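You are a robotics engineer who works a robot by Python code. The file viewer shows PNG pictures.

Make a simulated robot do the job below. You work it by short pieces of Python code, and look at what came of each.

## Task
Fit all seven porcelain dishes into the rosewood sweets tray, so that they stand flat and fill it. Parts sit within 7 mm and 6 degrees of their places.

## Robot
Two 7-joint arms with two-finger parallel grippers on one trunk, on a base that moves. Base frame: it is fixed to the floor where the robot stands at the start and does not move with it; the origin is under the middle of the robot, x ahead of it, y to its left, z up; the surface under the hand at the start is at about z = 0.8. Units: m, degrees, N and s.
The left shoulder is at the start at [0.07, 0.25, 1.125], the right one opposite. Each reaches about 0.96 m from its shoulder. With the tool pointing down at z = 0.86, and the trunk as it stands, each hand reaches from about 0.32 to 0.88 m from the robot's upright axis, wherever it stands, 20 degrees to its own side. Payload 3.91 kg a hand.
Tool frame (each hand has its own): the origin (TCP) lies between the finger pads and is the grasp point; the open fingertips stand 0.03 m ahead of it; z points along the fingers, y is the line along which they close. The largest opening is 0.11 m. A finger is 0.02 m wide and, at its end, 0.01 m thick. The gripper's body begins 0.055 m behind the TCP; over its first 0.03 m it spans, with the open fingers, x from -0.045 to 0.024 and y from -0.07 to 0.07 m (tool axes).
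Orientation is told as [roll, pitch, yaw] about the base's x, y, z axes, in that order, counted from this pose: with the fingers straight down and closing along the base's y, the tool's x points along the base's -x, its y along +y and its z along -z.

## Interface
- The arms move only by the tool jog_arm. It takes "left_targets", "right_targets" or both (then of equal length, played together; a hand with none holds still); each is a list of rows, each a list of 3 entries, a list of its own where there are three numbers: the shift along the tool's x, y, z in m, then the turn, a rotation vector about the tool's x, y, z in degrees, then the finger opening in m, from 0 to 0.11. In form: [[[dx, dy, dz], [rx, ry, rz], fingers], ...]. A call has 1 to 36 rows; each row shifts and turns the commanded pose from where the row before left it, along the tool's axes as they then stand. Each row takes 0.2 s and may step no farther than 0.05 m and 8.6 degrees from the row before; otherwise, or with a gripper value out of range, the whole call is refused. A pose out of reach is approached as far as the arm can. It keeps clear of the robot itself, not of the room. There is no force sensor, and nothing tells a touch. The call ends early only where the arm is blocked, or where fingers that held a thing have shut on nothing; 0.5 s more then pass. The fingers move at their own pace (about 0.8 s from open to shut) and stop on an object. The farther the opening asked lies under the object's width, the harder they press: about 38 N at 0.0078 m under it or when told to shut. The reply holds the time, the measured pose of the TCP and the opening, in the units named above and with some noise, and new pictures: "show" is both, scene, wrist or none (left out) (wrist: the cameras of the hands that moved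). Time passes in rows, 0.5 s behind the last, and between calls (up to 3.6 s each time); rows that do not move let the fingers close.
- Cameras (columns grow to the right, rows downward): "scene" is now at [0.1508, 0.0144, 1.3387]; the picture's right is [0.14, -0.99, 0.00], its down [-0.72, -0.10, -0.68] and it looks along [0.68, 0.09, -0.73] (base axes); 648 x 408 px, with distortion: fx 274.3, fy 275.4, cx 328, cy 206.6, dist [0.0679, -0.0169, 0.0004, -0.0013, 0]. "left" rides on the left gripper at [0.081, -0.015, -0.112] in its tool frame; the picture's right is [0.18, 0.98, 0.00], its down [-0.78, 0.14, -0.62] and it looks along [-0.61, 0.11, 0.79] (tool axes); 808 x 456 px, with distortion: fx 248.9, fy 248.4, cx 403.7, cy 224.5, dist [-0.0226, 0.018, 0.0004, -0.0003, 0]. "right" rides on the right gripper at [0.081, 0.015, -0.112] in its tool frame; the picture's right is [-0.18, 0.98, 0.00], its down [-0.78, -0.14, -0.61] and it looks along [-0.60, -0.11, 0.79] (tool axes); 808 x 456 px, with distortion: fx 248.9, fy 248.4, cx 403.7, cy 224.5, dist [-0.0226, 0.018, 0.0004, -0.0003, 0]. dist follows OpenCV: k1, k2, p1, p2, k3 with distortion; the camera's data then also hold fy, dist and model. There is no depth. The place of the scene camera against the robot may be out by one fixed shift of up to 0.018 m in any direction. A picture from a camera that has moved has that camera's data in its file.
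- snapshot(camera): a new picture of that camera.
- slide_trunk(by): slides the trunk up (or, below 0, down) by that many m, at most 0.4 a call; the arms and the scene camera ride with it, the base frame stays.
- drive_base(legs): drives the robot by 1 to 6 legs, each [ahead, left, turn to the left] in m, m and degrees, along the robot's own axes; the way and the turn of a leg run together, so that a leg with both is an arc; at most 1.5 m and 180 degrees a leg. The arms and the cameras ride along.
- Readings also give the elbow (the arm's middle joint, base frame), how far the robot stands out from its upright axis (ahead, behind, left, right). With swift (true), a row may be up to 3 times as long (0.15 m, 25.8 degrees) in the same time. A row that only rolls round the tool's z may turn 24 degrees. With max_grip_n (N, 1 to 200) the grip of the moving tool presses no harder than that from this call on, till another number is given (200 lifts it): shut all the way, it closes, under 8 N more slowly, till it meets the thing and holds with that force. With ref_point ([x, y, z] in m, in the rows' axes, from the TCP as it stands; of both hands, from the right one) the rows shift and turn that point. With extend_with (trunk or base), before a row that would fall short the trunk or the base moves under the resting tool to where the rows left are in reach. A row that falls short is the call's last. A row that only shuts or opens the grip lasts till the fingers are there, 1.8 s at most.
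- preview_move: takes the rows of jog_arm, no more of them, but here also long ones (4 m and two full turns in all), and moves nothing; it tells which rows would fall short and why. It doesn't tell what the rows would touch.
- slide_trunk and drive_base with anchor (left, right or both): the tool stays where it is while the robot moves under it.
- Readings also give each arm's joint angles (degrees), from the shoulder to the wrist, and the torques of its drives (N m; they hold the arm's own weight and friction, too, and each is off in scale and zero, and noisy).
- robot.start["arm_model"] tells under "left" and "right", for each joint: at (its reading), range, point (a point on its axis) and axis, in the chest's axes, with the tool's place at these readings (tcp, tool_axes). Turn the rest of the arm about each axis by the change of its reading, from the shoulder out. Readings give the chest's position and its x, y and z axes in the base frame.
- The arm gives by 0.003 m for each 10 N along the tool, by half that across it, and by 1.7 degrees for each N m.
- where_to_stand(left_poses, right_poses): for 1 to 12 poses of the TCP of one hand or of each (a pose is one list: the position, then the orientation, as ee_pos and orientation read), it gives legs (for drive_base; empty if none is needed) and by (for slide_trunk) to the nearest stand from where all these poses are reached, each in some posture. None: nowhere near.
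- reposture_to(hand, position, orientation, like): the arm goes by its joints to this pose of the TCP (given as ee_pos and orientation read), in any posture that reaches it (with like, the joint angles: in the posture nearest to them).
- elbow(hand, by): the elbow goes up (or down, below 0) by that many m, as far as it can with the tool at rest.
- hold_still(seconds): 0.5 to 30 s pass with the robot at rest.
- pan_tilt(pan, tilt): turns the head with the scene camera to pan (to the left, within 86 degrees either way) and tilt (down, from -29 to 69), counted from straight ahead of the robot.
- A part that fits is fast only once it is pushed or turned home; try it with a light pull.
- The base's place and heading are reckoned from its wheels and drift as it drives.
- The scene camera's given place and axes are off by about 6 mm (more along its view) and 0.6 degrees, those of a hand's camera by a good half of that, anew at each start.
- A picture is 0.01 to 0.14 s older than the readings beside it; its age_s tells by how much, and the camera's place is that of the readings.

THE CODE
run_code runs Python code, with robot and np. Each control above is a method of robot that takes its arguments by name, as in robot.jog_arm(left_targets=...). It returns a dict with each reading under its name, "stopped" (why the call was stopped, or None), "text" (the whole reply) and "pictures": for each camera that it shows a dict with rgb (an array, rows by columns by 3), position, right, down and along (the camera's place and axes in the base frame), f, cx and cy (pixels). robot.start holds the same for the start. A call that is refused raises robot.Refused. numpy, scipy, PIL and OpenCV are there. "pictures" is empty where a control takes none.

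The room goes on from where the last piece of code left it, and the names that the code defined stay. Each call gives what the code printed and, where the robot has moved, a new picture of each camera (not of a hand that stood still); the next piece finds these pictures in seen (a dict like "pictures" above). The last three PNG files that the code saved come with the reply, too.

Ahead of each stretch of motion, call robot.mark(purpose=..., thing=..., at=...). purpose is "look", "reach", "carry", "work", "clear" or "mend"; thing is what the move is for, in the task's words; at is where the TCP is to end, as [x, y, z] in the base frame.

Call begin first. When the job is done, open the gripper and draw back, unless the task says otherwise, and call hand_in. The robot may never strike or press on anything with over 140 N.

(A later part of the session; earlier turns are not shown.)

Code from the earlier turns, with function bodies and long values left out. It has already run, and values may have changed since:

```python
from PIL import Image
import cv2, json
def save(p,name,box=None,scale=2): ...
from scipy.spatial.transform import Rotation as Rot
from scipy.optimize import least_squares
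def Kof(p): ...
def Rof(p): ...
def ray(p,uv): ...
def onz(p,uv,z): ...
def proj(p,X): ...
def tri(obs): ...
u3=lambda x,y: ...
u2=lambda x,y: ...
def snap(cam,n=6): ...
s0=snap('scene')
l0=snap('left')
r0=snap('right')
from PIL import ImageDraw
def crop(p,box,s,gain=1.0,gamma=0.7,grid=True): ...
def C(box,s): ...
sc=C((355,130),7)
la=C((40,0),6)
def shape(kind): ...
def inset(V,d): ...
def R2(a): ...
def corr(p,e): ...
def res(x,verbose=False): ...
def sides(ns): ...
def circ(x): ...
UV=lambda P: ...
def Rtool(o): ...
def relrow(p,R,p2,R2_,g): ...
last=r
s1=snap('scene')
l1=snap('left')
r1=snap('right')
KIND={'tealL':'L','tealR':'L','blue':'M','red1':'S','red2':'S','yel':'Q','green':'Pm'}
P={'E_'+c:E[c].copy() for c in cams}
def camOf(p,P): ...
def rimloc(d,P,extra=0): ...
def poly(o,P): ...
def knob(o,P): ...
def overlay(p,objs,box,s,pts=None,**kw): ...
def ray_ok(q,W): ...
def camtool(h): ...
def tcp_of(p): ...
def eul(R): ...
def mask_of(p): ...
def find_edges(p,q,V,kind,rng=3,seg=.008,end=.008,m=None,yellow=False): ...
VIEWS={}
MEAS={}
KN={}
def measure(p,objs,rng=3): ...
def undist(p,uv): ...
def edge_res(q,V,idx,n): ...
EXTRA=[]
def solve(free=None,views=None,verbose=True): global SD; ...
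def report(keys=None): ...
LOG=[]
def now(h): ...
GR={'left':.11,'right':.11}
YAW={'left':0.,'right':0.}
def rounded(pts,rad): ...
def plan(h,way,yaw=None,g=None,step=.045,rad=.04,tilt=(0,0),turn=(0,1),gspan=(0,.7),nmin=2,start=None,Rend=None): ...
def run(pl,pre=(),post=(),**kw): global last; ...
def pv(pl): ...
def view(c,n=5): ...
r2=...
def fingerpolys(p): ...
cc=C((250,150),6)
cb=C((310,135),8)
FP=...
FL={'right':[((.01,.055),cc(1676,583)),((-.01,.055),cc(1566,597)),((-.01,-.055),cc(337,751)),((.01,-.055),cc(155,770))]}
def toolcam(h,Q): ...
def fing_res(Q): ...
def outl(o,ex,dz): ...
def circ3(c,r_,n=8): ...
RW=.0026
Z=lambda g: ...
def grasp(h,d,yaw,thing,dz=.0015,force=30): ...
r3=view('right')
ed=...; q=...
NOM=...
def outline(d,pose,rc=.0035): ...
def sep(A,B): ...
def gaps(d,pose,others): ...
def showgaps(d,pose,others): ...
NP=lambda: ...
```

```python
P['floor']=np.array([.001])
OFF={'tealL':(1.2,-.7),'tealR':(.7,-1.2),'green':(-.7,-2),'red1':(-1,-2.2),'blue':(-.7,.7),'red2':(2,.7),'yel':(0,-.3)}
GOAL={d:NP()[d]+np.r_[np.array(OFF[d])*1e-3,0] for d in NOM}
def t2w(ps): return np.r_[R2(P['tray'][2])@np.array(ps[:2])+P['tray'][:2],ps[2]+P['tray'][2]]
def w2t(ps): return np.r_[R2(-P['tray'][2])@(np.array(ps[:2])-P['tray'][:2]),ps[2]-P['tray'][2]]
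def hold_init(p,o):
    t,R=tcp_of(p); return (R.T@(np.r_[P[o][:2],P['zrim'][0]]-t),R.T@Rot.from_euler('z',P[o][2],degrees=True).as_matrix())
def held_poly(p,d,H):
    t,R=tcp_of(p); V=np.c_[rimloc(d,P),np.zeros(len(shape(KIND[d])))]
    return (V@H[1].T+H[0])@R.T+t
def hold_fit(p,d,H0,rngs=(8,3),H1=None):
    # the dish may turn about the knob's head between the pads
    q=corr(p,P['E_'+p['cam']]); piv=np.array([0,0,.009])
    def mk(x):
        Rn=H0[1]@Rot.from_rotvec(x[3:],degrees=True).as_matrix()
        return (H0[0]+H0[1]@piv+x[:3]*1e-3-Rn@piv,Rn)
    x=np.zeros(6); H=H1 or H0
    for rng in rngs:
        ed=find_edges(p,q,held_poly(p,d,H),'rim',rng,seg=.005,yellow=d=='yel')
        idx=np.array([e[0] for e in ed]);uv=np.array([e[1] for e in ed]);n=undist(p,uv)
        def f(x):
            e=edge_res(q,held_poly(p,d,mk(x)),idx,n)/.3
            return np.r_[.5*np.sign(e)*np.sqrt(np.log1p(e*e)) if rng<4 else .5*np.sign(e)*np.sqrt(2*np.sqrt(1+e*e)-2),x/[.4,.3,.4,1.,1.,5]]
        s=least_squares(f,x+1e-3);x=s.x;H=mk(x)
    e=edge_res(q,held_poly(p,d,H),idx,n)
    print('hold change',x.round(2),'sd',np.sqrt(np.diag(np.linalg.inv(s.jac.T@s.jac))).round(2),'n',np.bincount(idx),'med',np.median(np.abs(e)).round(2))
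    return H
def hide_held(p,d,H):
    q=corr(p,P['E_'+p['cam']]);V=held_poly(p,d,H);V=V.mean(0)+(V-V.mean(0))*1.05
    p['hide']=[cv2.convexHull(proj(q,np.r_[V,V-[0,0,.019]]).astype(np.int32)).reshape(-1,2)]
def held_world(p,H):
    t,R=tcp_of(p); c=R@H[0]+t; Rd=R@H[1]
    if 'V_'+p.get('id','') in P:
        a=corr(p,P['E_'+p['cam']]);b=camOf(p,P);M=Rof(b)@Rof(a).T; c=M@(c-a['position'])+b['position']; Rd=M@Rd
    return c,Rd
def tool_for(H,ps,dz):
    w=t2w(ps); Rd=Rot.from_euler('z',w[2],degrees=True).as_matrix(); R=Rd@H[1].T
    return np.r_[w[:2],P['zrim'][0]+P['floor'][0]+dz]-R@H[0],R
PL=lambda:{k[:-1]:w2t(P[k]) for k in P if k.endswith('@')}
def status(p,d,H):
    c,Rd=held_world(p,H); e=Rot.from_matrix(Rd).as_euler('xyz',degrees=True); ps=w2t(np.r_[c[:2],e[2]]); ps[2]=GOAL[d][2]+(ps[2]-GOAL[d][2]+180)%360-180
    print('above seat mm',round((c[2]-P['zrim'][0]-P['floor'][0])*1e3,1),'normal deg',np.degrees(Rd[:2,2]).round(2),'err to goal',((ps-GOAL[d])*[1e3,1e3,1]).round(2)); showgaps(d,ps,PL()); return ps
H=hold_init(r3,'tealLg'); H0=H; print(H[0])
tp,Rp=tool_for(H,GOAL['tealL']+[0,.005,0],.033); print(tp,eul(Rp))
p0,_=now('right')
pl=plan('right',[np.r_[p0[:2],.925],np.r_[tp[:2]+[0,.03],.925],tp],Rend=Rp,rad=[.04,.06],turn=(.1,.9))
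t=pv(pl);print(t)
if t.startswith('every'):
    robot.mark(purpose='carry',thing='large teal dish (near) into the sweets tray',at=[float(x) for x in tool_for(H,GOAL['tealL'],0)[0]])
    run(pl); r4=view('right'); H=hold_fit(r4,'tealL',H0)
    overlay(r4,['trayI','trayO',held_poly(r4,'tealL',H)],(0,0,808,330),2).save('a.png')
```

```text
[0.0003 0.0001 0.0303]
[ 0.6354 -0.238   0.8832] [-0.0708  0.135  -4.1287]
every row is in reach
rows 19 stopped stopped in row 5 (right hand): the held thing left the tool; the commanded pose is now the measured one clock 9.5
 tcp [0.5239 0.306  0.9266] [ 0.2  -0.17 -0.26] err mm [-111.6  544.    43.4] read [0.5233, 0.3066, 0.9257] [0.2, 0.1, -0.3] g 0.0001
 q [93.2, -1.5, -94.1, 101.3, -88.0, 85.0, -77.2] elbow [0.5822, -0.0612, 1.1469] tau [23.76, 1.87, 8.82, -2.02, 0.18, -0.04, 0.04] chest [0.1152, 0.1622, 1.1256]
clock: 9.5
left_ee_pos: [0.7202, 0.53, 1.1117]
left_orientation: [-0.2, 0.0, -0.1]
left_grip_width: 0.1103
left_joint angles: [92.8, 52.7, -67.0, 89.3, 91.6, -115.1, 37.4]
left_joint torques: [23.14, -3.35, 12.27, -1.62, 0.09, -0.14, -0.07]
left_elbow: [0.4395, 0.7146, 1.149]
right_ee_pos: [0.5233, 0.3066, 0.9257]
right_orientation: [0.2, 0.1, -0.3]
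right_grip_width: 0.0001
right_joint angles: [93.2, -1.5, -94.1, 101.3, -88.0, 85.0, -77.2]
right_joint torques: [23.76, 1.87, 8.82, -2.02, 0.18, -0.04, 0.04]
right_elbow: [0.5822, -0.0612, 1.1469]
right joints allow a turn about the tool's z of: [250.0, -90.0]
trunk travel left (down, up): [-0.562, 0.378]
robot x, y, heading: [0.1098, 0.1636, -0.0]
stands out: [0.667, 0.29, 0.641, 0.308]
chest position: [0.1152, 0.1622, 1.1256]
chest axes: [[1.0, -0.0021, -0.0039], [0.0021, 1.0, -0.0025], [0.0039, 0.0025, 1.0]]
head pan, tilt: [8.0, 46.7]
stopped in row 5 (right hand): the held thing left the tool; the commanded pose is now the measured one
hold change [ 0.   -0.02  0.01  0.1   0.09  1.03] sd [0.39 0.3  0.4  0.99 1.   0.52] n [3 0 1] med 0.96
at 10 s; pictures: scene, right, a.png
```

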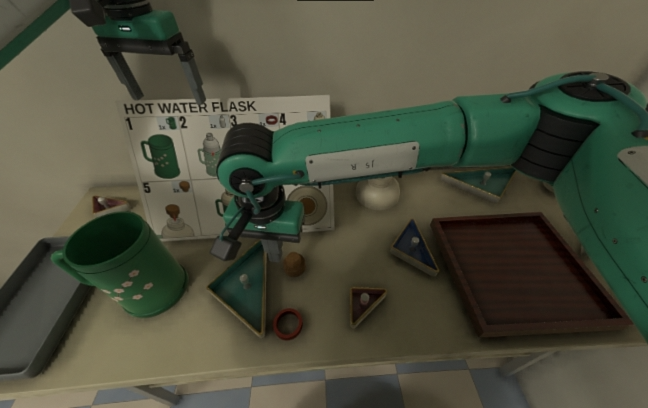

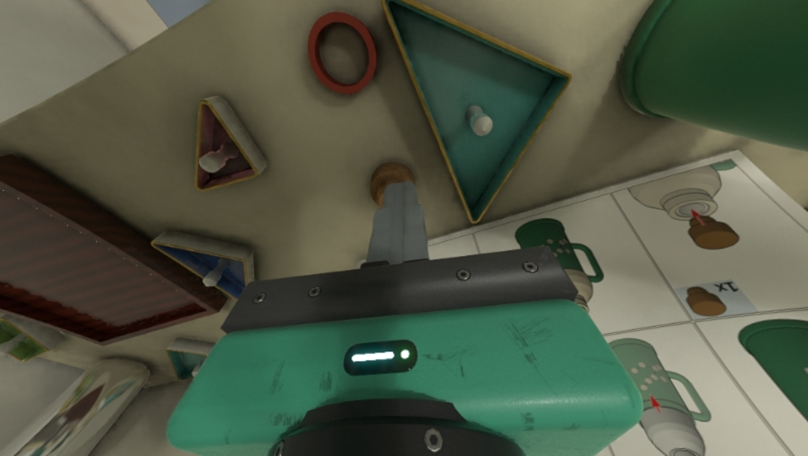

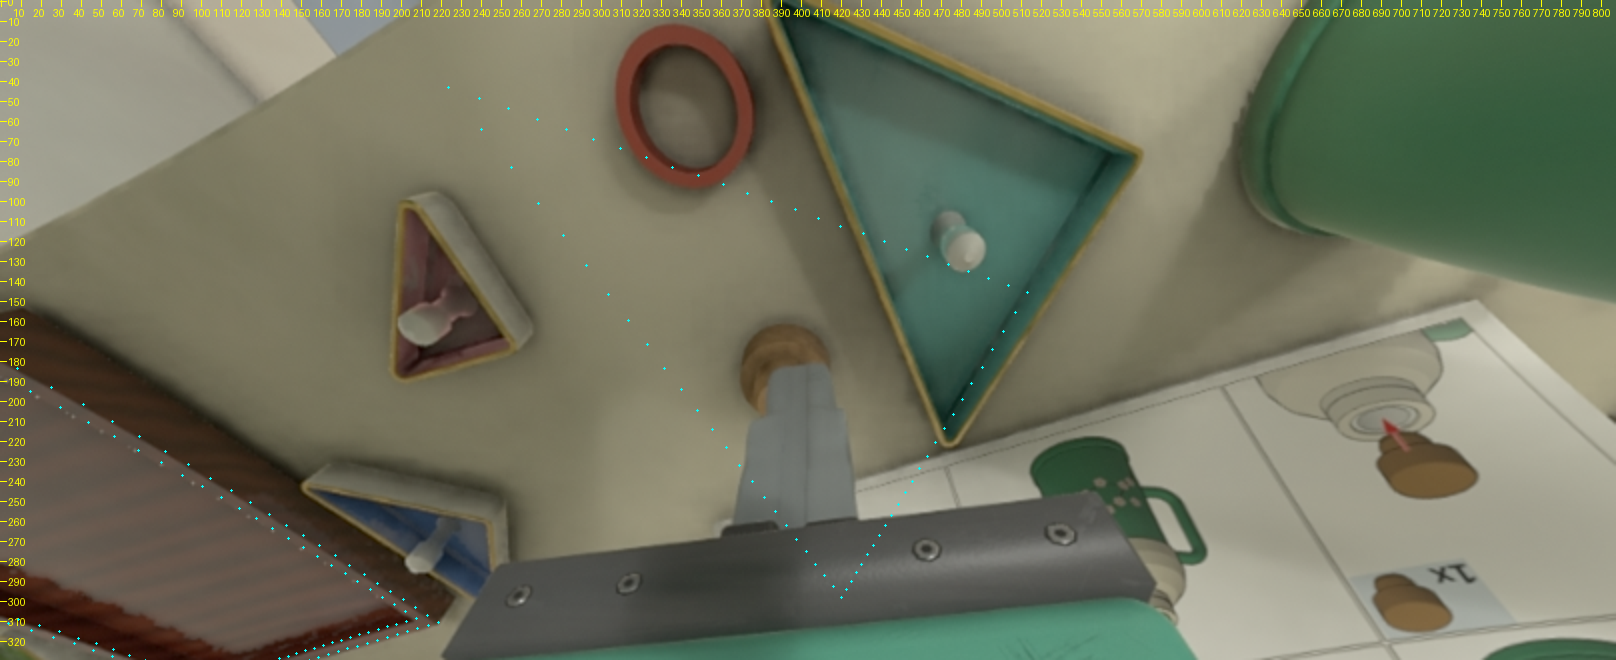

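```python
KIND['tealL2']='L'; P['tealL2']=P['tealLg']+[0,0,-3]
s5=view('scene')
for rng in(8,3):
    measure(r4,['tealL2','blue','red1']+(['trayO','trayI'] if rng<4 else []),rng); measure(s5,['tealL2','trayO','red1'],min(rng,3)); print(solve(verbose=['r4','s5']))
report(['E_right','tray','trayS','dishS','zrim','tealL','tealLg','tealL2','V_r4'])
def side(p,o,w=.03,h=.05,res=.00008,zc=.82):
    q=camOf(p,P);c=np.r_[P[o][:2],zc];d=c-q['position'];e=np.cross(d,[0,0,1.]);e/=np.linalg.norm(e)
    a,b=np.meshgrid(np.arange(-w/2,w/2,res),np.arange(h/2,-h/2,-res))
    uv=proj(q,c+a.reshape(-1,1)*e+b.reshape(-1,1)*np.array([0,0,1.])).reshape(*a.shape,2).astype(np.float32)
    im=cv2.remap(np.asarray(p['rgb'],np.float32),uv[...,0],uv[...,1],cv2.INTER_CUBIC)
    im=Image.fromarray((np.clip(im/170,0,1)**.8*255).astype(np.uint8));dr=ImageDraw.Draw(im)
    for z in np.arange(.8,.845,.005): y=(zc+h/2-z)/res; dr.line([0,y,10,y],fill='yellow');dr.text((12,y-5),'%.3f'%z,fill='yellow')
    for x in np.arange(-.01,.0101,.005): X_=(x+w/2)/res; dr.line([X_,0,X_,10],fill='yellow')
    dr.text((150,20),'%s %s el %.0f'%(p['id'],o,np.degrees(np.arctan2(-d[2],np.hypot(d[0],d[1])))),fill='yellow')
    return np.array(im)
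Image.fromarray(np.hstack([side(r3,'red1'),side(r3,'blue'),side(r2,'red1'),side(r3,'tealR'),side(r3,'tealLg')])).save('a.png')
overlay(r3,fingerpolys(r3)+[circ3(knob('tealLg',P)+[0,0,dz],.007) for dz in(-.001,-.01)],(360,160,440,240),12).save('b.png')
overlay(s5,fingerpolys(r4),(225,215,320,300),10).save('c.png')
```

```text
r4 tealL2 46 med|e| 0.13 [-0.0, -0.0, 0.1]
  r4 blue 22 med|e| 0.09 [-0.3, -0.0, 0.0]
  r4 red1 20 med|e| 0.26 [0.4, 0.3, 0.0]
  s5 tealL2 36 med|e| 0.32 [0.2, 1.6, 0.0]
  s5 trayO 35 med|e| 0.06 [0.0, -0.1, 0.0, 0.3]
  s5 red1 19 med|e| 0.18 [0.0, -0.2, 0.2]
73.72218046777381
  r4 tealL2 48 med|e| 0.10 [-0.0, -0.0, 0.1]
  r4 blue 22 med|e| 0.07 [-0.3, -0.0, 0.0]
  r4 red1 19 med|e| 0.21 [0.3, 0.2, 0.0]
  s5 tealL2 42 med|e| 0.26 [0.2, 1.5, 0.1]
  s5 trayO 34 med|e| 0.07 [0.1, -0.1, 0.0, 0.3]
  s5 red1 19 med|e| 0.16 [0.1, -0.2, 0.2]
  r4 trayO 27 med|e| 0.04 [0.0, -0.0]
  r4 trayI 24 med|e| 0.08 [-0.1, -0.0, -0.4]
74.54661804618485
E_right [ 1.8 -3.  -4.2] [-0.05  0.02 -0.13] sd [0.3 0.6 0.9]
tray [ 0.6191 -0.1657 11.4295] sd [0.0011 0.0009 0.1271]
trayS [0.2336 0.2558 0.8239] sd [0.0005 0.0006 0.0011]
dishS [0.2341 0.0026] sd [0.0013 0.0002]
zrim [0.8191] sd [0.001]
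tealL [  0.5081   0.3777 105.9527] sd [0.0006 0.0004 0.1556]
tealLg [  0.5081   0.376  105.8122] sd [0.0007 0.0005 0.1803]
tealL2 [  0.5086   0.3752 105.5738] sd [0.0007 0.0005 0.1704]
V_r4 [-0.2 -0.4  0.2] [0.08 0.02 0.01] sd [0.4 0.4 0.4]
at 10 s; pictures: a.png, b.png, c.png
```

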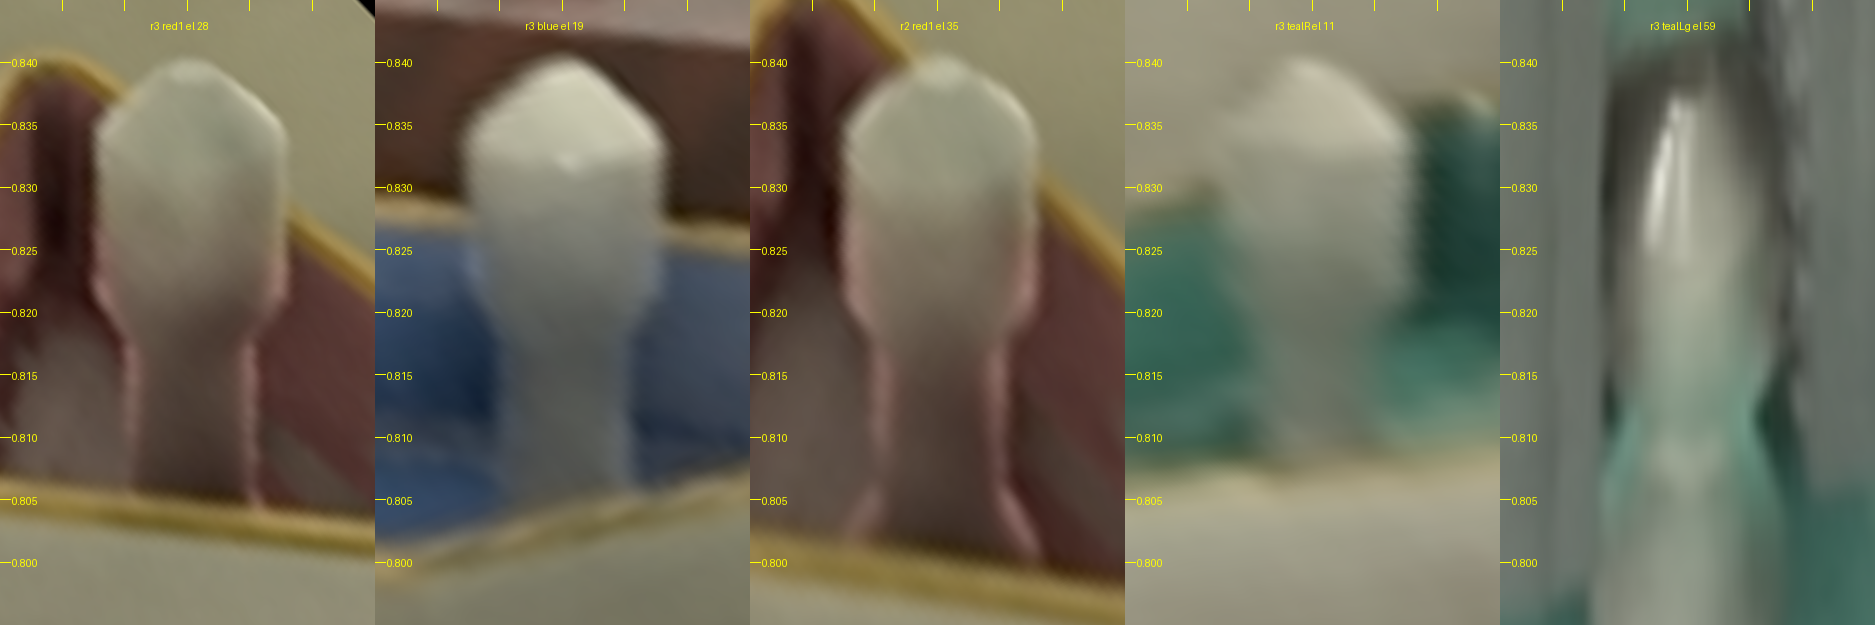

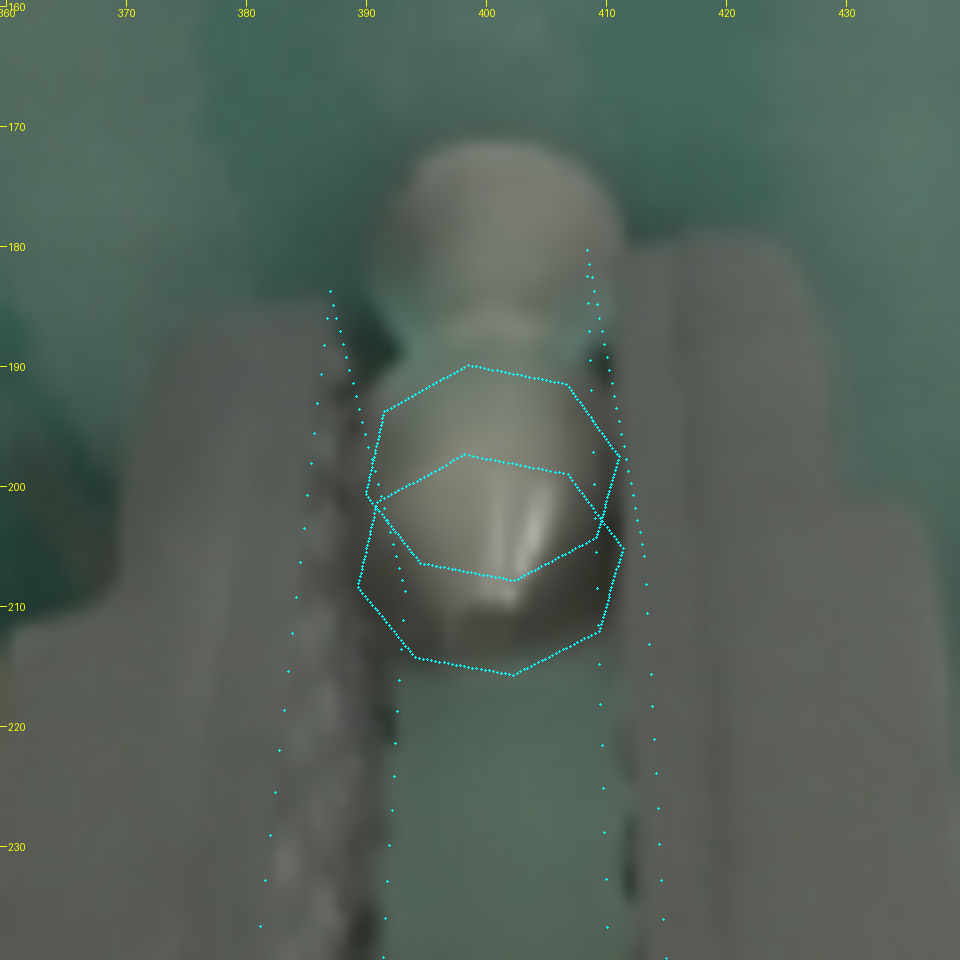

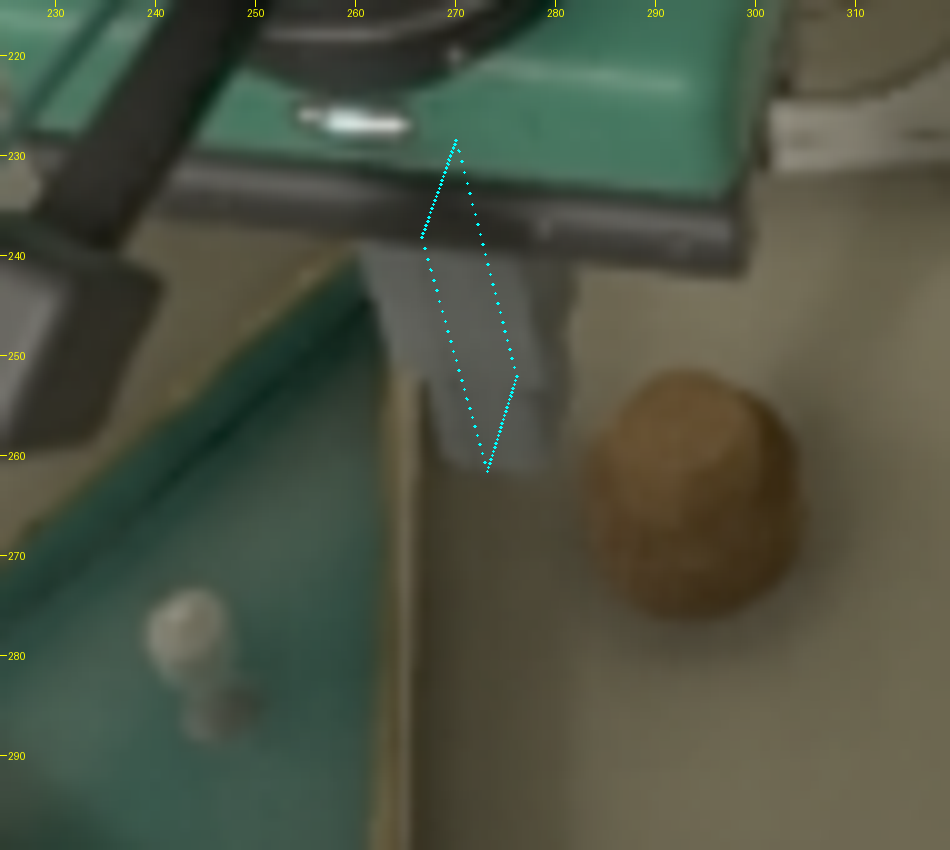

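```python
CMD={'right':now('right'),'left':now('left')}
def run(pl,pre=(),post=(),**kw):
    h=pl['h']; rows=list(pre)+pl['rows']+list(post)
    r=robot.jog_arm(**{h+'_targets':rows},**kw); GR[h]=rows[-1][2]; YAW[h]=pl['yaw']
    c,Rc=CMD[h]
    for d,w,_ in rows: c=c+Rc@d; Rc=Rc@Rot.from_rotvec(w,degrees=True).as_matrix()
    t,R=now(h); CMD[h]=(t,R) if r['stopped'] else (c,Rc)
    global last; last=r; LOG.append((h,t,eul(R),r[h+'_ee_pos'],r[h+'_orientation']))
    print('rows',len(rows),'stopped',r['stopped'],'clock',r['clock']); print(' tcp',t,eul(R).round(2),'err mm',((t-pl['end'])*1e3).round(1),'vs cmd',((t-c)*1e3).round(1),(eul(R)-eul(Rc)).round(2),'read',r[h+'_ee_pos'],r[h+'_orientation'],'g',r[h+'_grip_width'])
    print(' q',r[h+'_joint angles'],'elbow',r[h+'_elbow'],'tau',r[h+'_joint torques'],'chest',r['chest position'])
    if r['stopped'] or 'short' in r['text']: print(r['text'].split('\n')[-1])
    return r
YAW['right']=0; GR['right']=0.
k=P['tealL2']; tgt=np.r_[k[:2],.8385]
pl=plan('right',[np.r_[k[:2],.90],tgt],yaw=k[2]-90,g=.036,step=.03,rad=.025,turn=(0,.6),gspan=(0,.1))
print([round(r[2],4) for r in pl['rows']])
robot.mark(purpose='mend',thing='large teal dish (near), gripped anew after it slipped',at=[float(x) for x in tgt])
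run(pl,post=[Z(.036),Z(0)],max_grip_n=200)
r6=view('right')
overlay(r6,fingerpolys(r6)+['tealL2'],(340,150,470,280),8).save('a.png')
```

```text
[0.0157, 0.036, 0.036, 0.036, 0.036, 0.036, 0.036]
rows 9 stopped None clock 11.8
 tcp [0.5084 0.3742 0.8369] [ 0.05  0.33 15.6 ] err mm [-0.1 -1.1 -1.6] vs cmd [-0.1 -1.1 -1.6] [0.05 0.33 0.03] read [0.508, 0.3759, 0.8381] [0.1, 0.3, 15.7] g 0.0147
 q [86.0, -12.5, -100.9, 89.6, -93.8, 79.8, -92.9] elbow [0.5643, 0.015, 1.0962] tau [23.52, 0.81, 9.03, -0.54, 0.11, -0.14, 0.12] chest [0.1152, 0.1618, 1.1256]
at 12 s; pictures: scene, right, a.png
```

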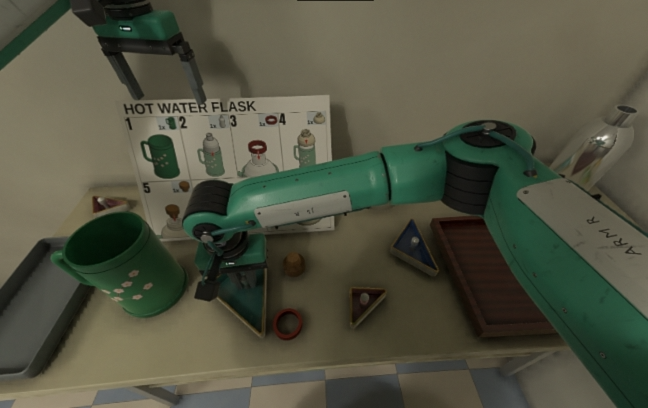

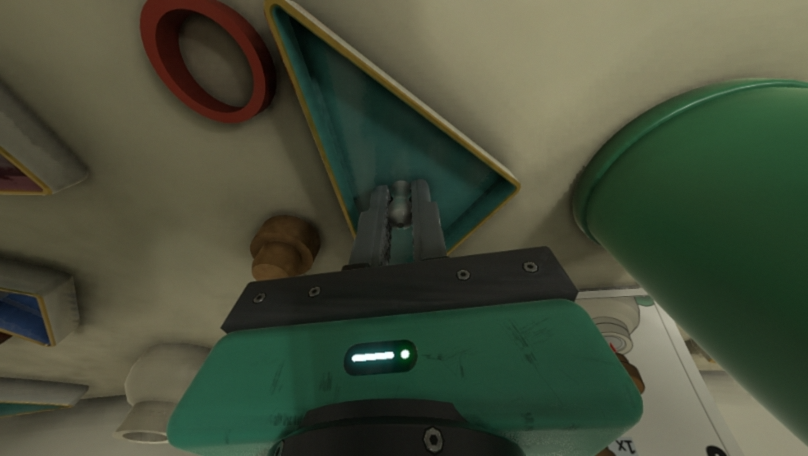

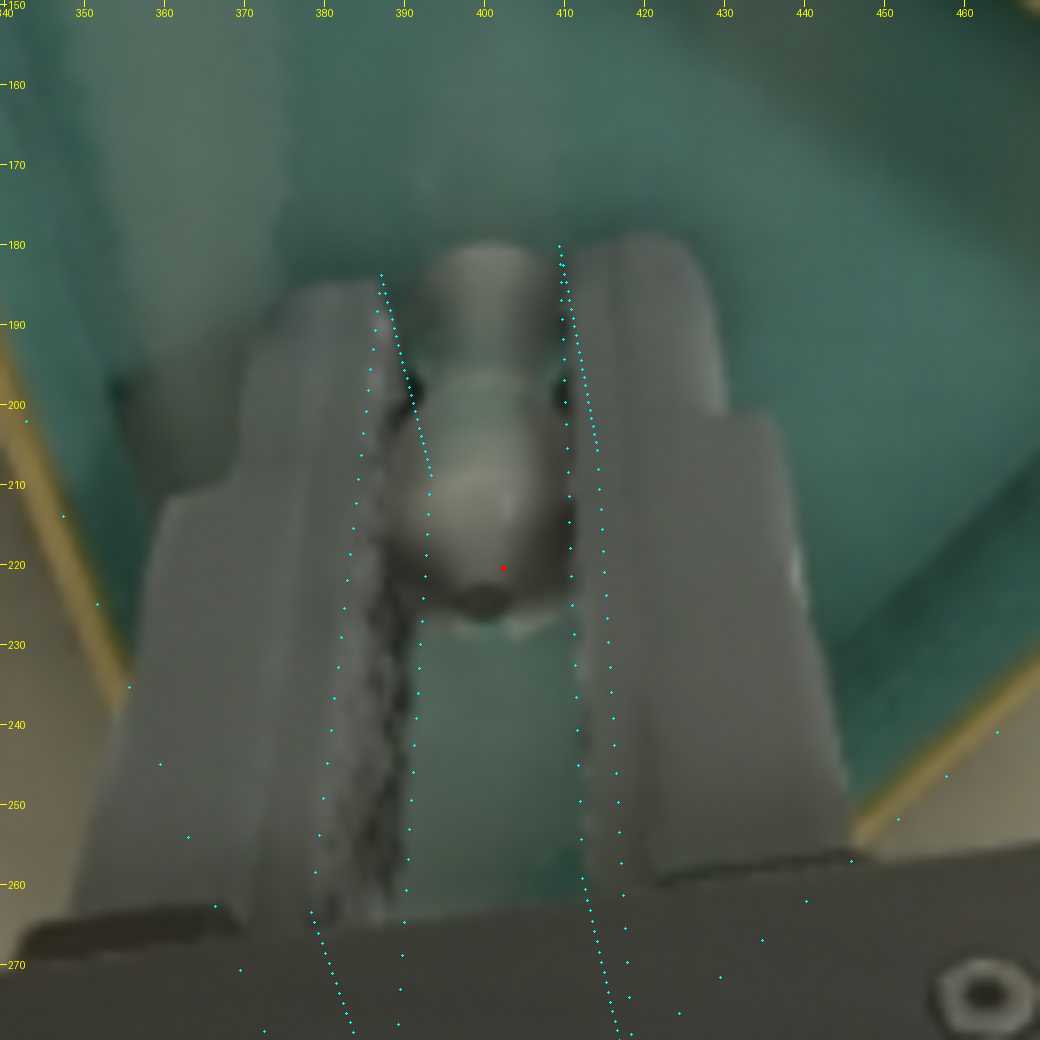

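```python
KIND['tealLh']='L'; P['tealLh']=P['tealL2']+[0,-.001,0]
for rng in(6,3):
    measure(r6,['tealLh'],rng); solve(free=['tealLh'],views=['r6'],verbose=rng<4)
print(P['tealLh'])
H0=hold_init(r6,'tealLh');print(H0[0])
p0,R_=now('right')
robot.mark(purpose='carry',thing='large teal dish (near) into the sweets tray',at=[float(x) for x in tool_for(H0,GOAL['tealL'],0)[0]])
pl=plan('right',[p0+[0,0,.02]],Rend=R_,step=.01,nmin=3)
run(pl); r7=view('right'); H=hold_fit(r7,'tealL',H0)
overlay(r7,[held_poly(r7,'tealL',H0)],(200,0,600,300),3).save('a.png')
```

```text
r6 tealLh 30 med|e| 0.13 [-0.1, -0.1, -0.9]
[  0.5087   0.3741 105.4642]
[-0.0004 -0.0001  0.0178]
rows 4 stopped None clock 12.9
 tcp [0.5074 0.3742 0.8582] [ 0.08  0.42 15.62] err mm [-1.   0.   1.3] vs cmd [-1.  -1.1 -0.3] [0.08 0.42 0.04] read [0.5084, 0.375, 0.8578] [0.1, 0.3, 15.7] g 0.0147
 q [87.6, -12.1, -99.2, 90.4, -92.4, 81.1, -92.8] elbow [0.5648, 0.0107, 1.1056] tau [24.35, 1.01, 10.09, -0.75, 0.25, -0.08, 0.11] chest [0.1154, 0.1619, 1.1256]
hold change [-0.02  0.05  0.48 -0.06  0.51  0.04] sd [0.21 0.22 0.21 0.42 0.46 0.11] n [27 20  9] med 0.07
at 13 s; pictures: scene, right, a.png
```

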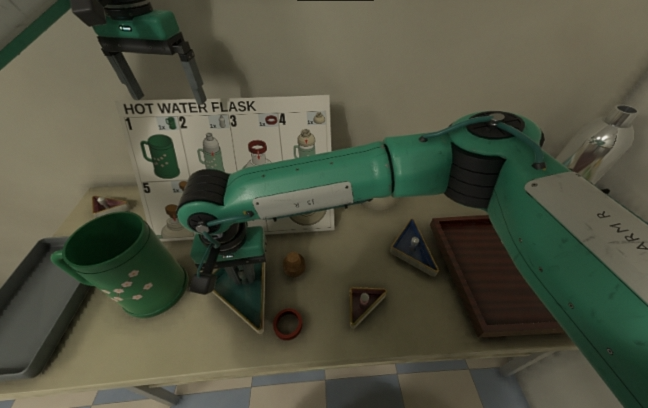

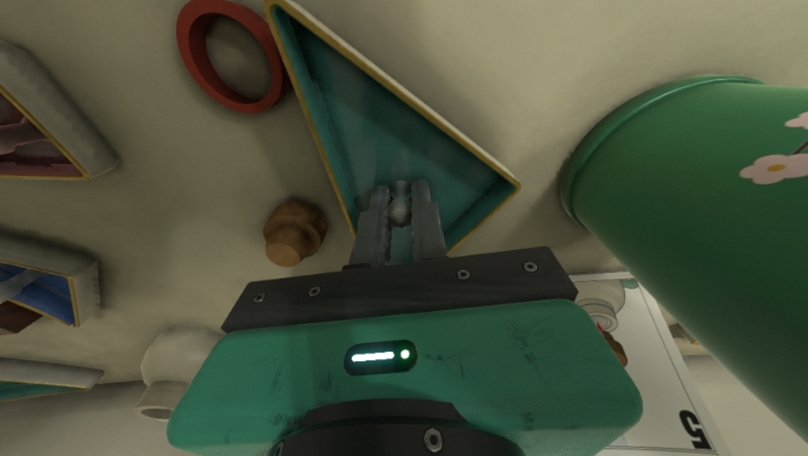

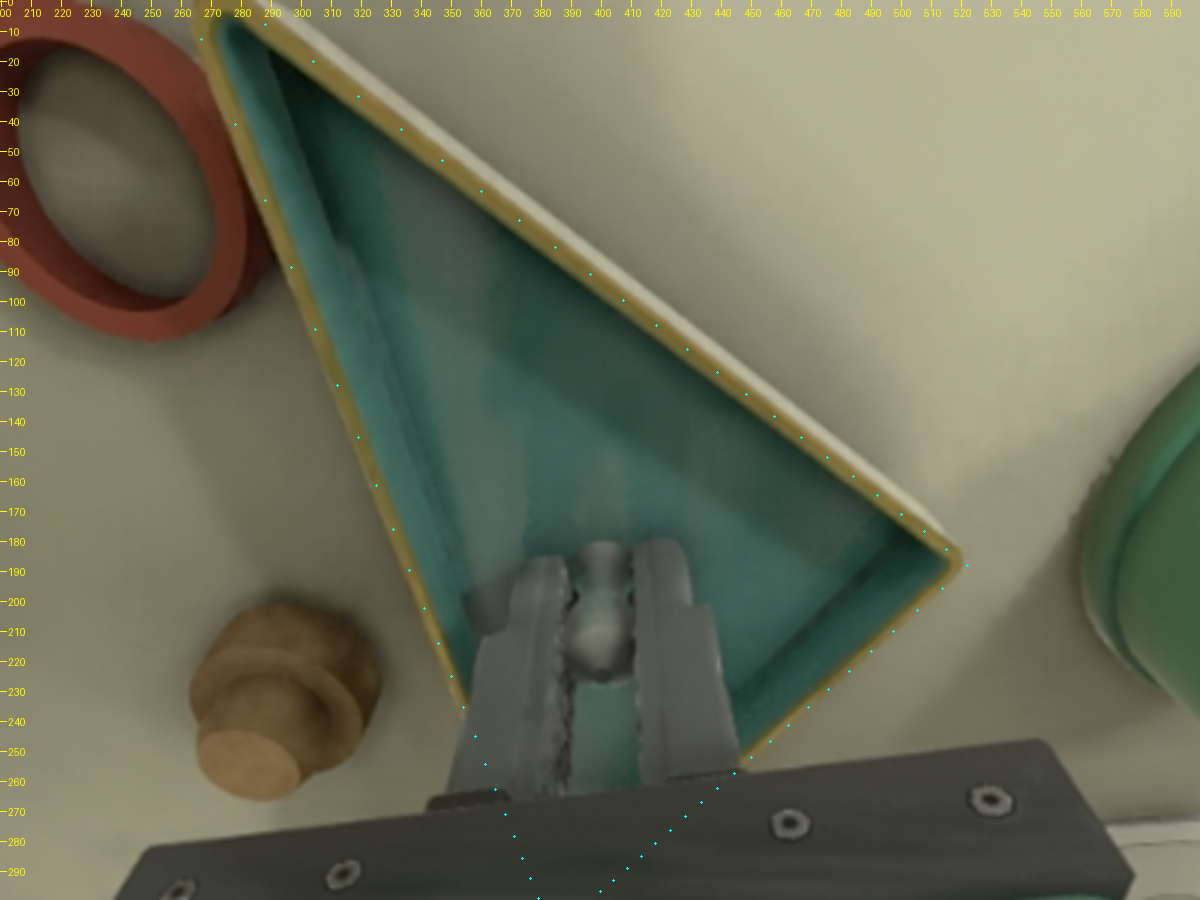

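```python
tp,Rp=tool_for(H0,GOAL['tealL']+[0,.005,0],.031); print(tp,eul(Rp))
p0=CMD['right'][0]
pl=plan('right',[np.r_[p0[:2],.90],np.r_[tp[:2]+[-.006,.03],.90],tp],Rend=Rp,rad=[.02,.05],turn=(.1,.9),step=.038,start=CMD['right'])
t=pv(pl);print(t)
if t.startswith('every'):
    run(pl); r8=view('right'); H=hold_fit(r8,'tealL',H0)
    overlay(r8,['trayI','trayO',held_poly(r8,'tealL',H)],(0,0,808,330),2).save('a.png')
```

```text
[ 0.6345 -0.2376  0.8689] [ 0.0532  0.3325 11.5679]
every row is in reach
rows 21 stopped None clock 18.2
 tcp [ 0.6336 -0.2373  0.8665] [ 0.19  0.35 11.6 ] err mm [-0.9  0.3 -2.5] vs cmd [-0.9  0.3 -2.5] [0.14 0.02 0.03] read [0.6334, -0.2353, 0.8671] [0.2, 0.3, 11.5] g 0.0147
 q [92.5, 68.9, -103.3, 109.4, -92.6, 79.4, -151.0] elbow [0.3417, -0.4572, 1.129] tau [19.29, 1.24, 9.91, -0.57, 0.22, 0.0, 0.08] chest [0.1141, 0.1591, 1.1254]
hold change [ 0.   -0.01  0.3  -0.04  0.55  0.05] sd [0.21 0.22 0.2  0.42 0.45 0.11] n [27 20  9] med 0.05
at 18 s; pictures: scene, right, a.png
```

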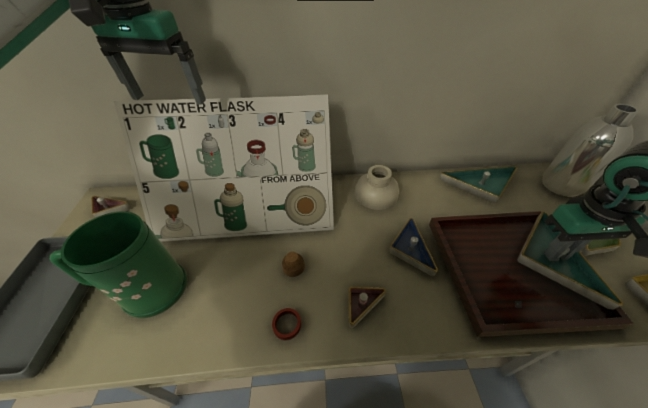

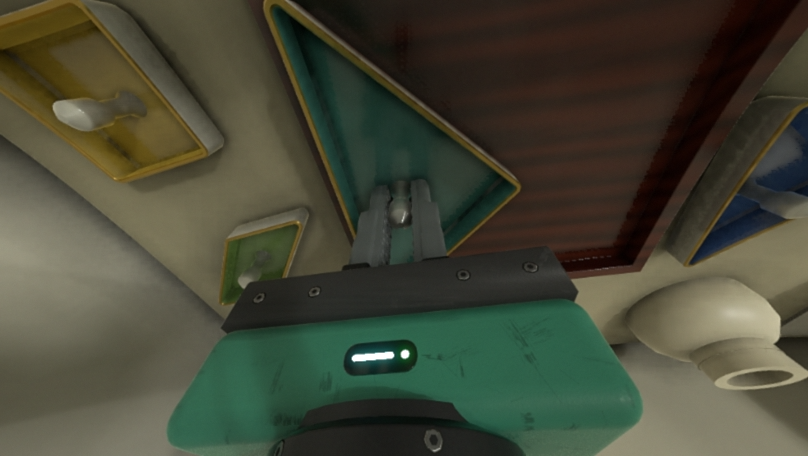

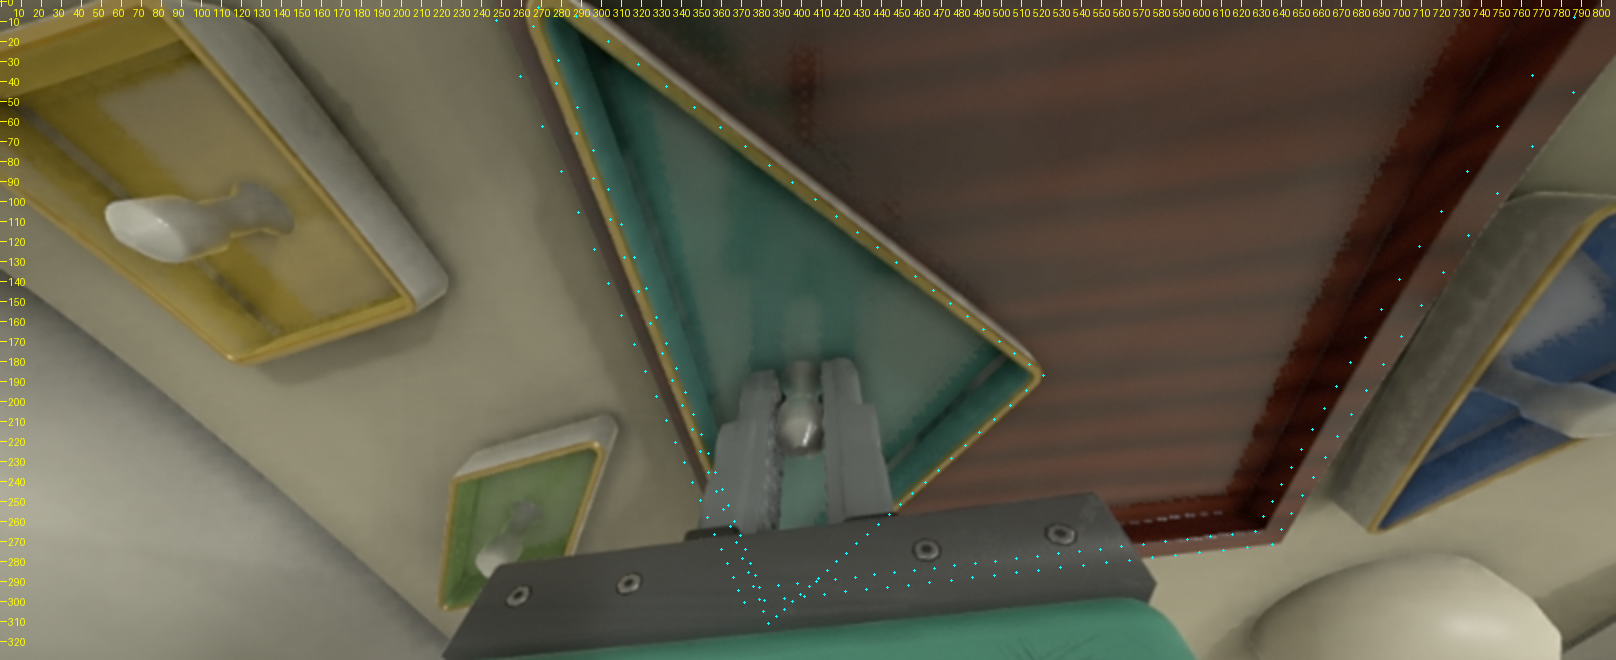

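```python
import inspect
VP=np.r_[[.0012]*3,[.0025]*3]
def solve(free=None,views=None,verbose=True):
    free=list(P) if free is None else free
    ms={k:(v[0],undist(VIEWS[k[0]],v[1])) for k,v in MEAS.items() if views is None or k[0] in views}
    kn={k:v for k,v in KN.items() if views is None or k[0] in views}
    ids=sorted({k[0] for k in ms}|{k[0] for k in kn})
    scl={k:(np.array([.001,.001,.3]) if (k.split('@')[0] in KIND or k[:4]=='tray' and k!='trayS') else np.full(len(P[k]),.001)) for k in free}
    sz=dict(zip(free,np.cumsum([0]+[len(P[k]) for k in free]))); N=sum(len(P[k]) for k in free)
    blocks=[]
    for i in ids:
        p=VIEWS[i]; ob=[o for (j,o) in ms if j==i]; ko=[o for (j,o) in kn if j==i]
        def f(Q,p=p,i=i,ob=ob,ko=ko):
            q=camOf(p,Q); return np.concatenate([edge_res(q,poly(o,Q),*ms[i,o]) for o in ob]+[(proj(q,knob(o,Q))-kn[i,o])*.5 for o in ko])
        blocks.append((f,set(['E_'+p['cam'],'V_'+i,'stand0','tray','trayS','dishS','zrim','hknob','floor']+ob+ko),True))
    def pri(Q):
        r=[Q['E_scene']/np.r_[[.01]*3,[.009]*3],Q['stand0']/[.005,.005,.01]]+[Q['E_'+c]/np.r_[[.0025]*3,[.005]*3] for c in('left','right')]
        return np.concatenate(r+[np.atleast_1d(ex(Q)) for ex in EXTRA])
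    blocks.append((pri,{k for k in P if k[:2]!='V_' and k.split('@')[0] not in KIND},False))
    for i in ids: blocks.append((lambda Q,i=i:Q['V_'+i]/VP,{'V_'+i},False))
    for it in range(10):
        A=np.eye(N)*1e-3;b=np.zeros(N);cs=max(.4,3*.5**it)
        for f,dep,rb_ in blocks:
            r=f(P); J=[];cols=[]
            for k in dep:
                if k not in sz: continue
                for j in range(len(P[k])):
                    Q=dict(P);v=P[k].astype(float).copy();v[j]+=scl[k][j]*1e-3;Q[k]=v;J.append((f(Q)-r)*1e3);cols.append(sz[k]+j)
            if not J: continue
            J=np.array(J).T; w=1.44/(1+(r/cs)**2) if rb_ else np.ones(len(r))
            A[np.ix_(cols,cols)]+=J.T@(J*w[:,None]);b[cols]+=J.T@(w*r)
        dx=-np.linalg.solve(A,b)
        for k in free: P[k]=P[k]+dx[sz[k]:sz[k]+len(P[k])]*scl[k]
    sd=np.sqrt(np.diag(np.linalg.inv(A)))
    global SD; SD={k:sd[sz[k]:sz[k]+len(P[k])]*scl[k] for k in free}
    for (i,o),(idx,n) in ms.items():
        if verbose and (verbose is True or i in verbose):
            e=edge_res(camOf(VIEWS[i],P),poly(o,P),idx,n); print(' ',i,o,len(e),'med|e| %.2f'%np.median(np.abs(e)),{int(j):(int((idx==j).sum()),round(float(np.median(e[idx==j])),1)) for j in np.unique(idx)})
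def mpts(p): return np.concatenate([v[1] for k,v in MEAS.items() if k[0]==p['id']])
hide_held(r8,'tealL',H)
for rng in(7,4):
    measure(r8,['trayI','trayO','yel','green','blue'],rng); solve(free=['V_r8'],views=['r8'],verbose=False)
solve(verbose=False)
measure(r8,['trayI','trayO','yel','green','blue'],3); solve(verbose=['r8','r6'])
report([k for k in P])
H0=hold_init(r6,'tealLh')
def hold_init(p,o):
    a=corr(p,P['E_'+p['cam']]);b=camOf(p,P);M=Rof(a)@Rof(b).T
    t,R=tcp_of(p); c=M@(np.r_[P[o][:2],P['zrim'][0]]-b['position'])+a['position']
    return (R.T@(c-t),R.T@M@Rot.from_euler('z',P[o][2],degrees=True).as_matrix())
H0=hold_init(r6,'tealLh');print(H0[0]);H=hold_fit(r8,'tealL',H0)
status(r8,'tealL',H)
fl=poly('trayI',P);fl[:,2]=.801
overlay(r8,['trayI','trayO','yel','green','blue',fl],(0,0,808,330),2,pts=mpts(r8),gamma=.55).save('a.png')
overlay(r8,['trayI','trayO',fl],(540,120,740,300),6,gamma=.5).save('b.png')
```

```text
r6 tealLh 30 med|e| 0.07 {0: (14, -0.0), 1: (11, -0.0), 2: (5, -0.1)}
  r8 trayI 10 med|e| 0.10 {1: (1, -0.3), 2: (9, -0.0)}
  r8 trayO 14 med|e| 0.42 {0: (4, 0.1), 1: (1, 0.4), 2: (9, 0.5)}
  r8 yel 16 med|e| 0.57 {0: (6, -1.8), 1: (6, -0.1), 3: (4, -0.8)}
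  r8 green 22 med|e| 0.29 {0: (6, -0.1), 1: (10, -0.2), 3: (6, 0.4)}
  r8 blue 17 med|e| 0.11 {1: (10, -0.0), 2: (7, -0.2)}
E_scene [ 4.8  8.8 13.5] [-0.11 -0.06  0.82] sd [1.4 1.5 1.4]
E_left [-1.6  0.3  0.5] [-0.07  0.08 -0.05] sd [1.4 1.5 1.5]
E_right [ 2.  -3.  -4.1] [-0.03 -0.06 -0.14] sd [0.3 0.6 0.9]
stand0 [ 0.     -0.0002 -0.0002] sd [0.0011 0.0014 0.0018]
tray [ 0.6182 -0.1648 11.4368] sd [0.001  0.0009 0.1255]
trayS [0.2332 0.2554 0.8243] sd [0.0006 0.0006 0.0011]
dishS [0.2328 0.0025] sd [0.0013 0.0002]
zrim [0.8195] sd [0.0011]
hknob [0.0156] sd [0.001]
floor [0.001] sd [0.0316]
tealL [  0.5076   0.3776 105.9272] sd [0.0008 0.0007 0.1536]
tealR [  0.8842  -0.1727 193.0954] sd [0.0014 0.0012 0.2922]
blue [  0.641    0.0332 105.8916] sd [0.0009 0.0007 0.2158]
red1 [ 0.4975  0.1376 49.7204] sd [0.0007 0.0006 0.2912]
red2 [  0.6747   0.7861 173.3752] sd [0.0016 0.0022 0.734 ]
yel [  0.5883  -0.418  -27.2172] sd [0.0013 0.0014 0.5725]
green [  0.7288  -0.3772 153.1263] sd [0.0014 0.0014 0.2711]
V_s0 [-0.  -0.  -0.1] [0.01 0.02 0.06] sd [1.  1.  0.9]
V_l0 [-0.4 -0.2  0.1] [ 0.01  0.02 -0.03] sd [1.1 1.1 1.1]
V_r0 [ 0.4  0.2 -0.3] [-0.01  0.02 -0.02] sd [1.  0.9 0.8]
V_s1 [0.1 0.1 0.2] [-0.02 -0.03 -0.01] sd [0.9 1.  0.9]
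V_r1 [ 0.8 -0.2 -0. ] [0.05 0.01 0.01] sd [0.7 0.8 0.6]
V_l1 [0.  0.3 0. ] [-0.03  0.    0.02] sd [1.1 1.1 1.1]
V_r2 [-0.7 -0.1 -0.2] [-0.    0.    0.01] sd [0.8 0.7 0.7]
fing [-0.0003 -0.0002  0.0002] sd [0.0002 0.0002 0.0009]
tealLg [  0.5076   0.3763 105.771 ] sd [0.0009 0.0008 0.1915]
V_r3 [ 0.6 -0.3 -0.2] [-0.06  0.01  0.04] sd [0.9 0.7 0.7]
tealL2 [  0.5079   0.3749 105.5752] sd [0.0009 0.0008 0.1708]
V_r4 [-0.3 -0.8  0.3] [ 0.09  0.05 -0.02] sd [0.7 0.7 0.6]
V_s5 [-0.   0.1  0.1] [0.   0.   0.02] sd [1.  1.  0.9]
tealLh [  0.5084   0.3739 105.4574] sd [0.0013 0.0013 0.2285]
V_r6 [-0.   0.4 -0.5] [-0.01  0.    0.  ] sd [1.2 1.  0.9]
V_r8 [-0.7  0.5  0.6] [-0.05 -0.08  0.09] sd [1.  0.8 0.7]
[-0.     -0.0003  0.0181]
Traceback (most recent call last):
  File "code20", line 52, in <module>
    H0=hold_init(r6,'tealLh');print(H0[0]);H=hold_fit(r8,'tealL',H0)
                                             ~~~~~~~~^^^^^^^^^^^^^^^
  File "code15", line 21, in hold_fit
    idx=np.array([e[0] for e in ed]);uv=np.array([e[1] for e in ed]);n=undist(p,uv)
                                                                       ~~~~~~^^^^^^
  File "code9", line 83, in undist
    n=cv2.undistortPointsIter(np.array(uv,float).reshape(-1,1,2),Kof(p),np.array(p['dist']),None,None,(3,30,1e-9)).reshape(-1,2)
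      ~~~~~~~~~~~~~~~~~~~~~~~^^^^^^^^^^^^^^^^^^^^^^^^^^^^^^^^^^^^^^^^^^^^^^^^^^^^^^^^^^^^^^^^^^^^^^^^^^^^^^^^^^^^^
cv2.error: OpenCV(4.12.0) /io/opencv/modules/calib3d/src/undistort.dispatch.cpp:347: error: (-215:Assertion failed) CV_IS_MAT(_src) && CV_IS_MAT(_dst) && (_src->rows == 1 || _src->cols == 1) && (_dst->rows == 1 || _dst->cols == 1) && _src->cols + _src->rows - 1 == _dst->rows + _dst->cols - 1 && (CV_MAT_TYPE(_src->type) == CV_32FC2 || CV_MAT_TYPE(_src->type) == CV_64FC2) && (CV_MAT_TYPE(_dst->type) == CV_32FC2 || CV_MAT_TYPE(_dst->type) == CV_64FC2) in function 'cvUndistortPointsInternal'
at 18 s; pictures: none, as the robot has not moved
```

```python
_hf=hold_fit
def hold_fit(p,*a,**k):
    q=dict(p);q.pop('hide',None);return _hf(q,*a,**k)
H=hold_fit(r8,'tealL',H0)
status(r8,'tealL',H)
fl=poly('trayI',P);fl[:,2]=.801
overlay(r8,['trayI','trayO','yel','green','blue'],(0,0,400,310),4,pts=mpts(r8),gamma=.6).save('a.png')
overlay(r8,['trayI','trayO',fl],(540,60,780,300),5,gamma=.5,pts=mpts(r8)).save('b.png')
s9=view('scene'); overlay(s9,['trayI','trayO',held_poly(r8,'tealL',H)],(420,195,648,345),7,gamma=.55).save('c.png')
```

```text
hold change [ 0.09 -0.02 -0.16 -0.09  0.11  0.08] sd [0.21 0.22 0.19 0.41 0.46 0.12] n [27 20  9] med 0.06
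above seat mm 28.0 normal deg [-0.11 -0.03] err to goal [ 0.15  3.27 -0.02]
tealL [  1.4 -75.4  90. ] off nominal [ 1.4  2.4 -0. ] {'far': 6.7, 'near': 9.4, 'right': 3.6}
at 18 s; pictures: a.png, b.png, c.png
```

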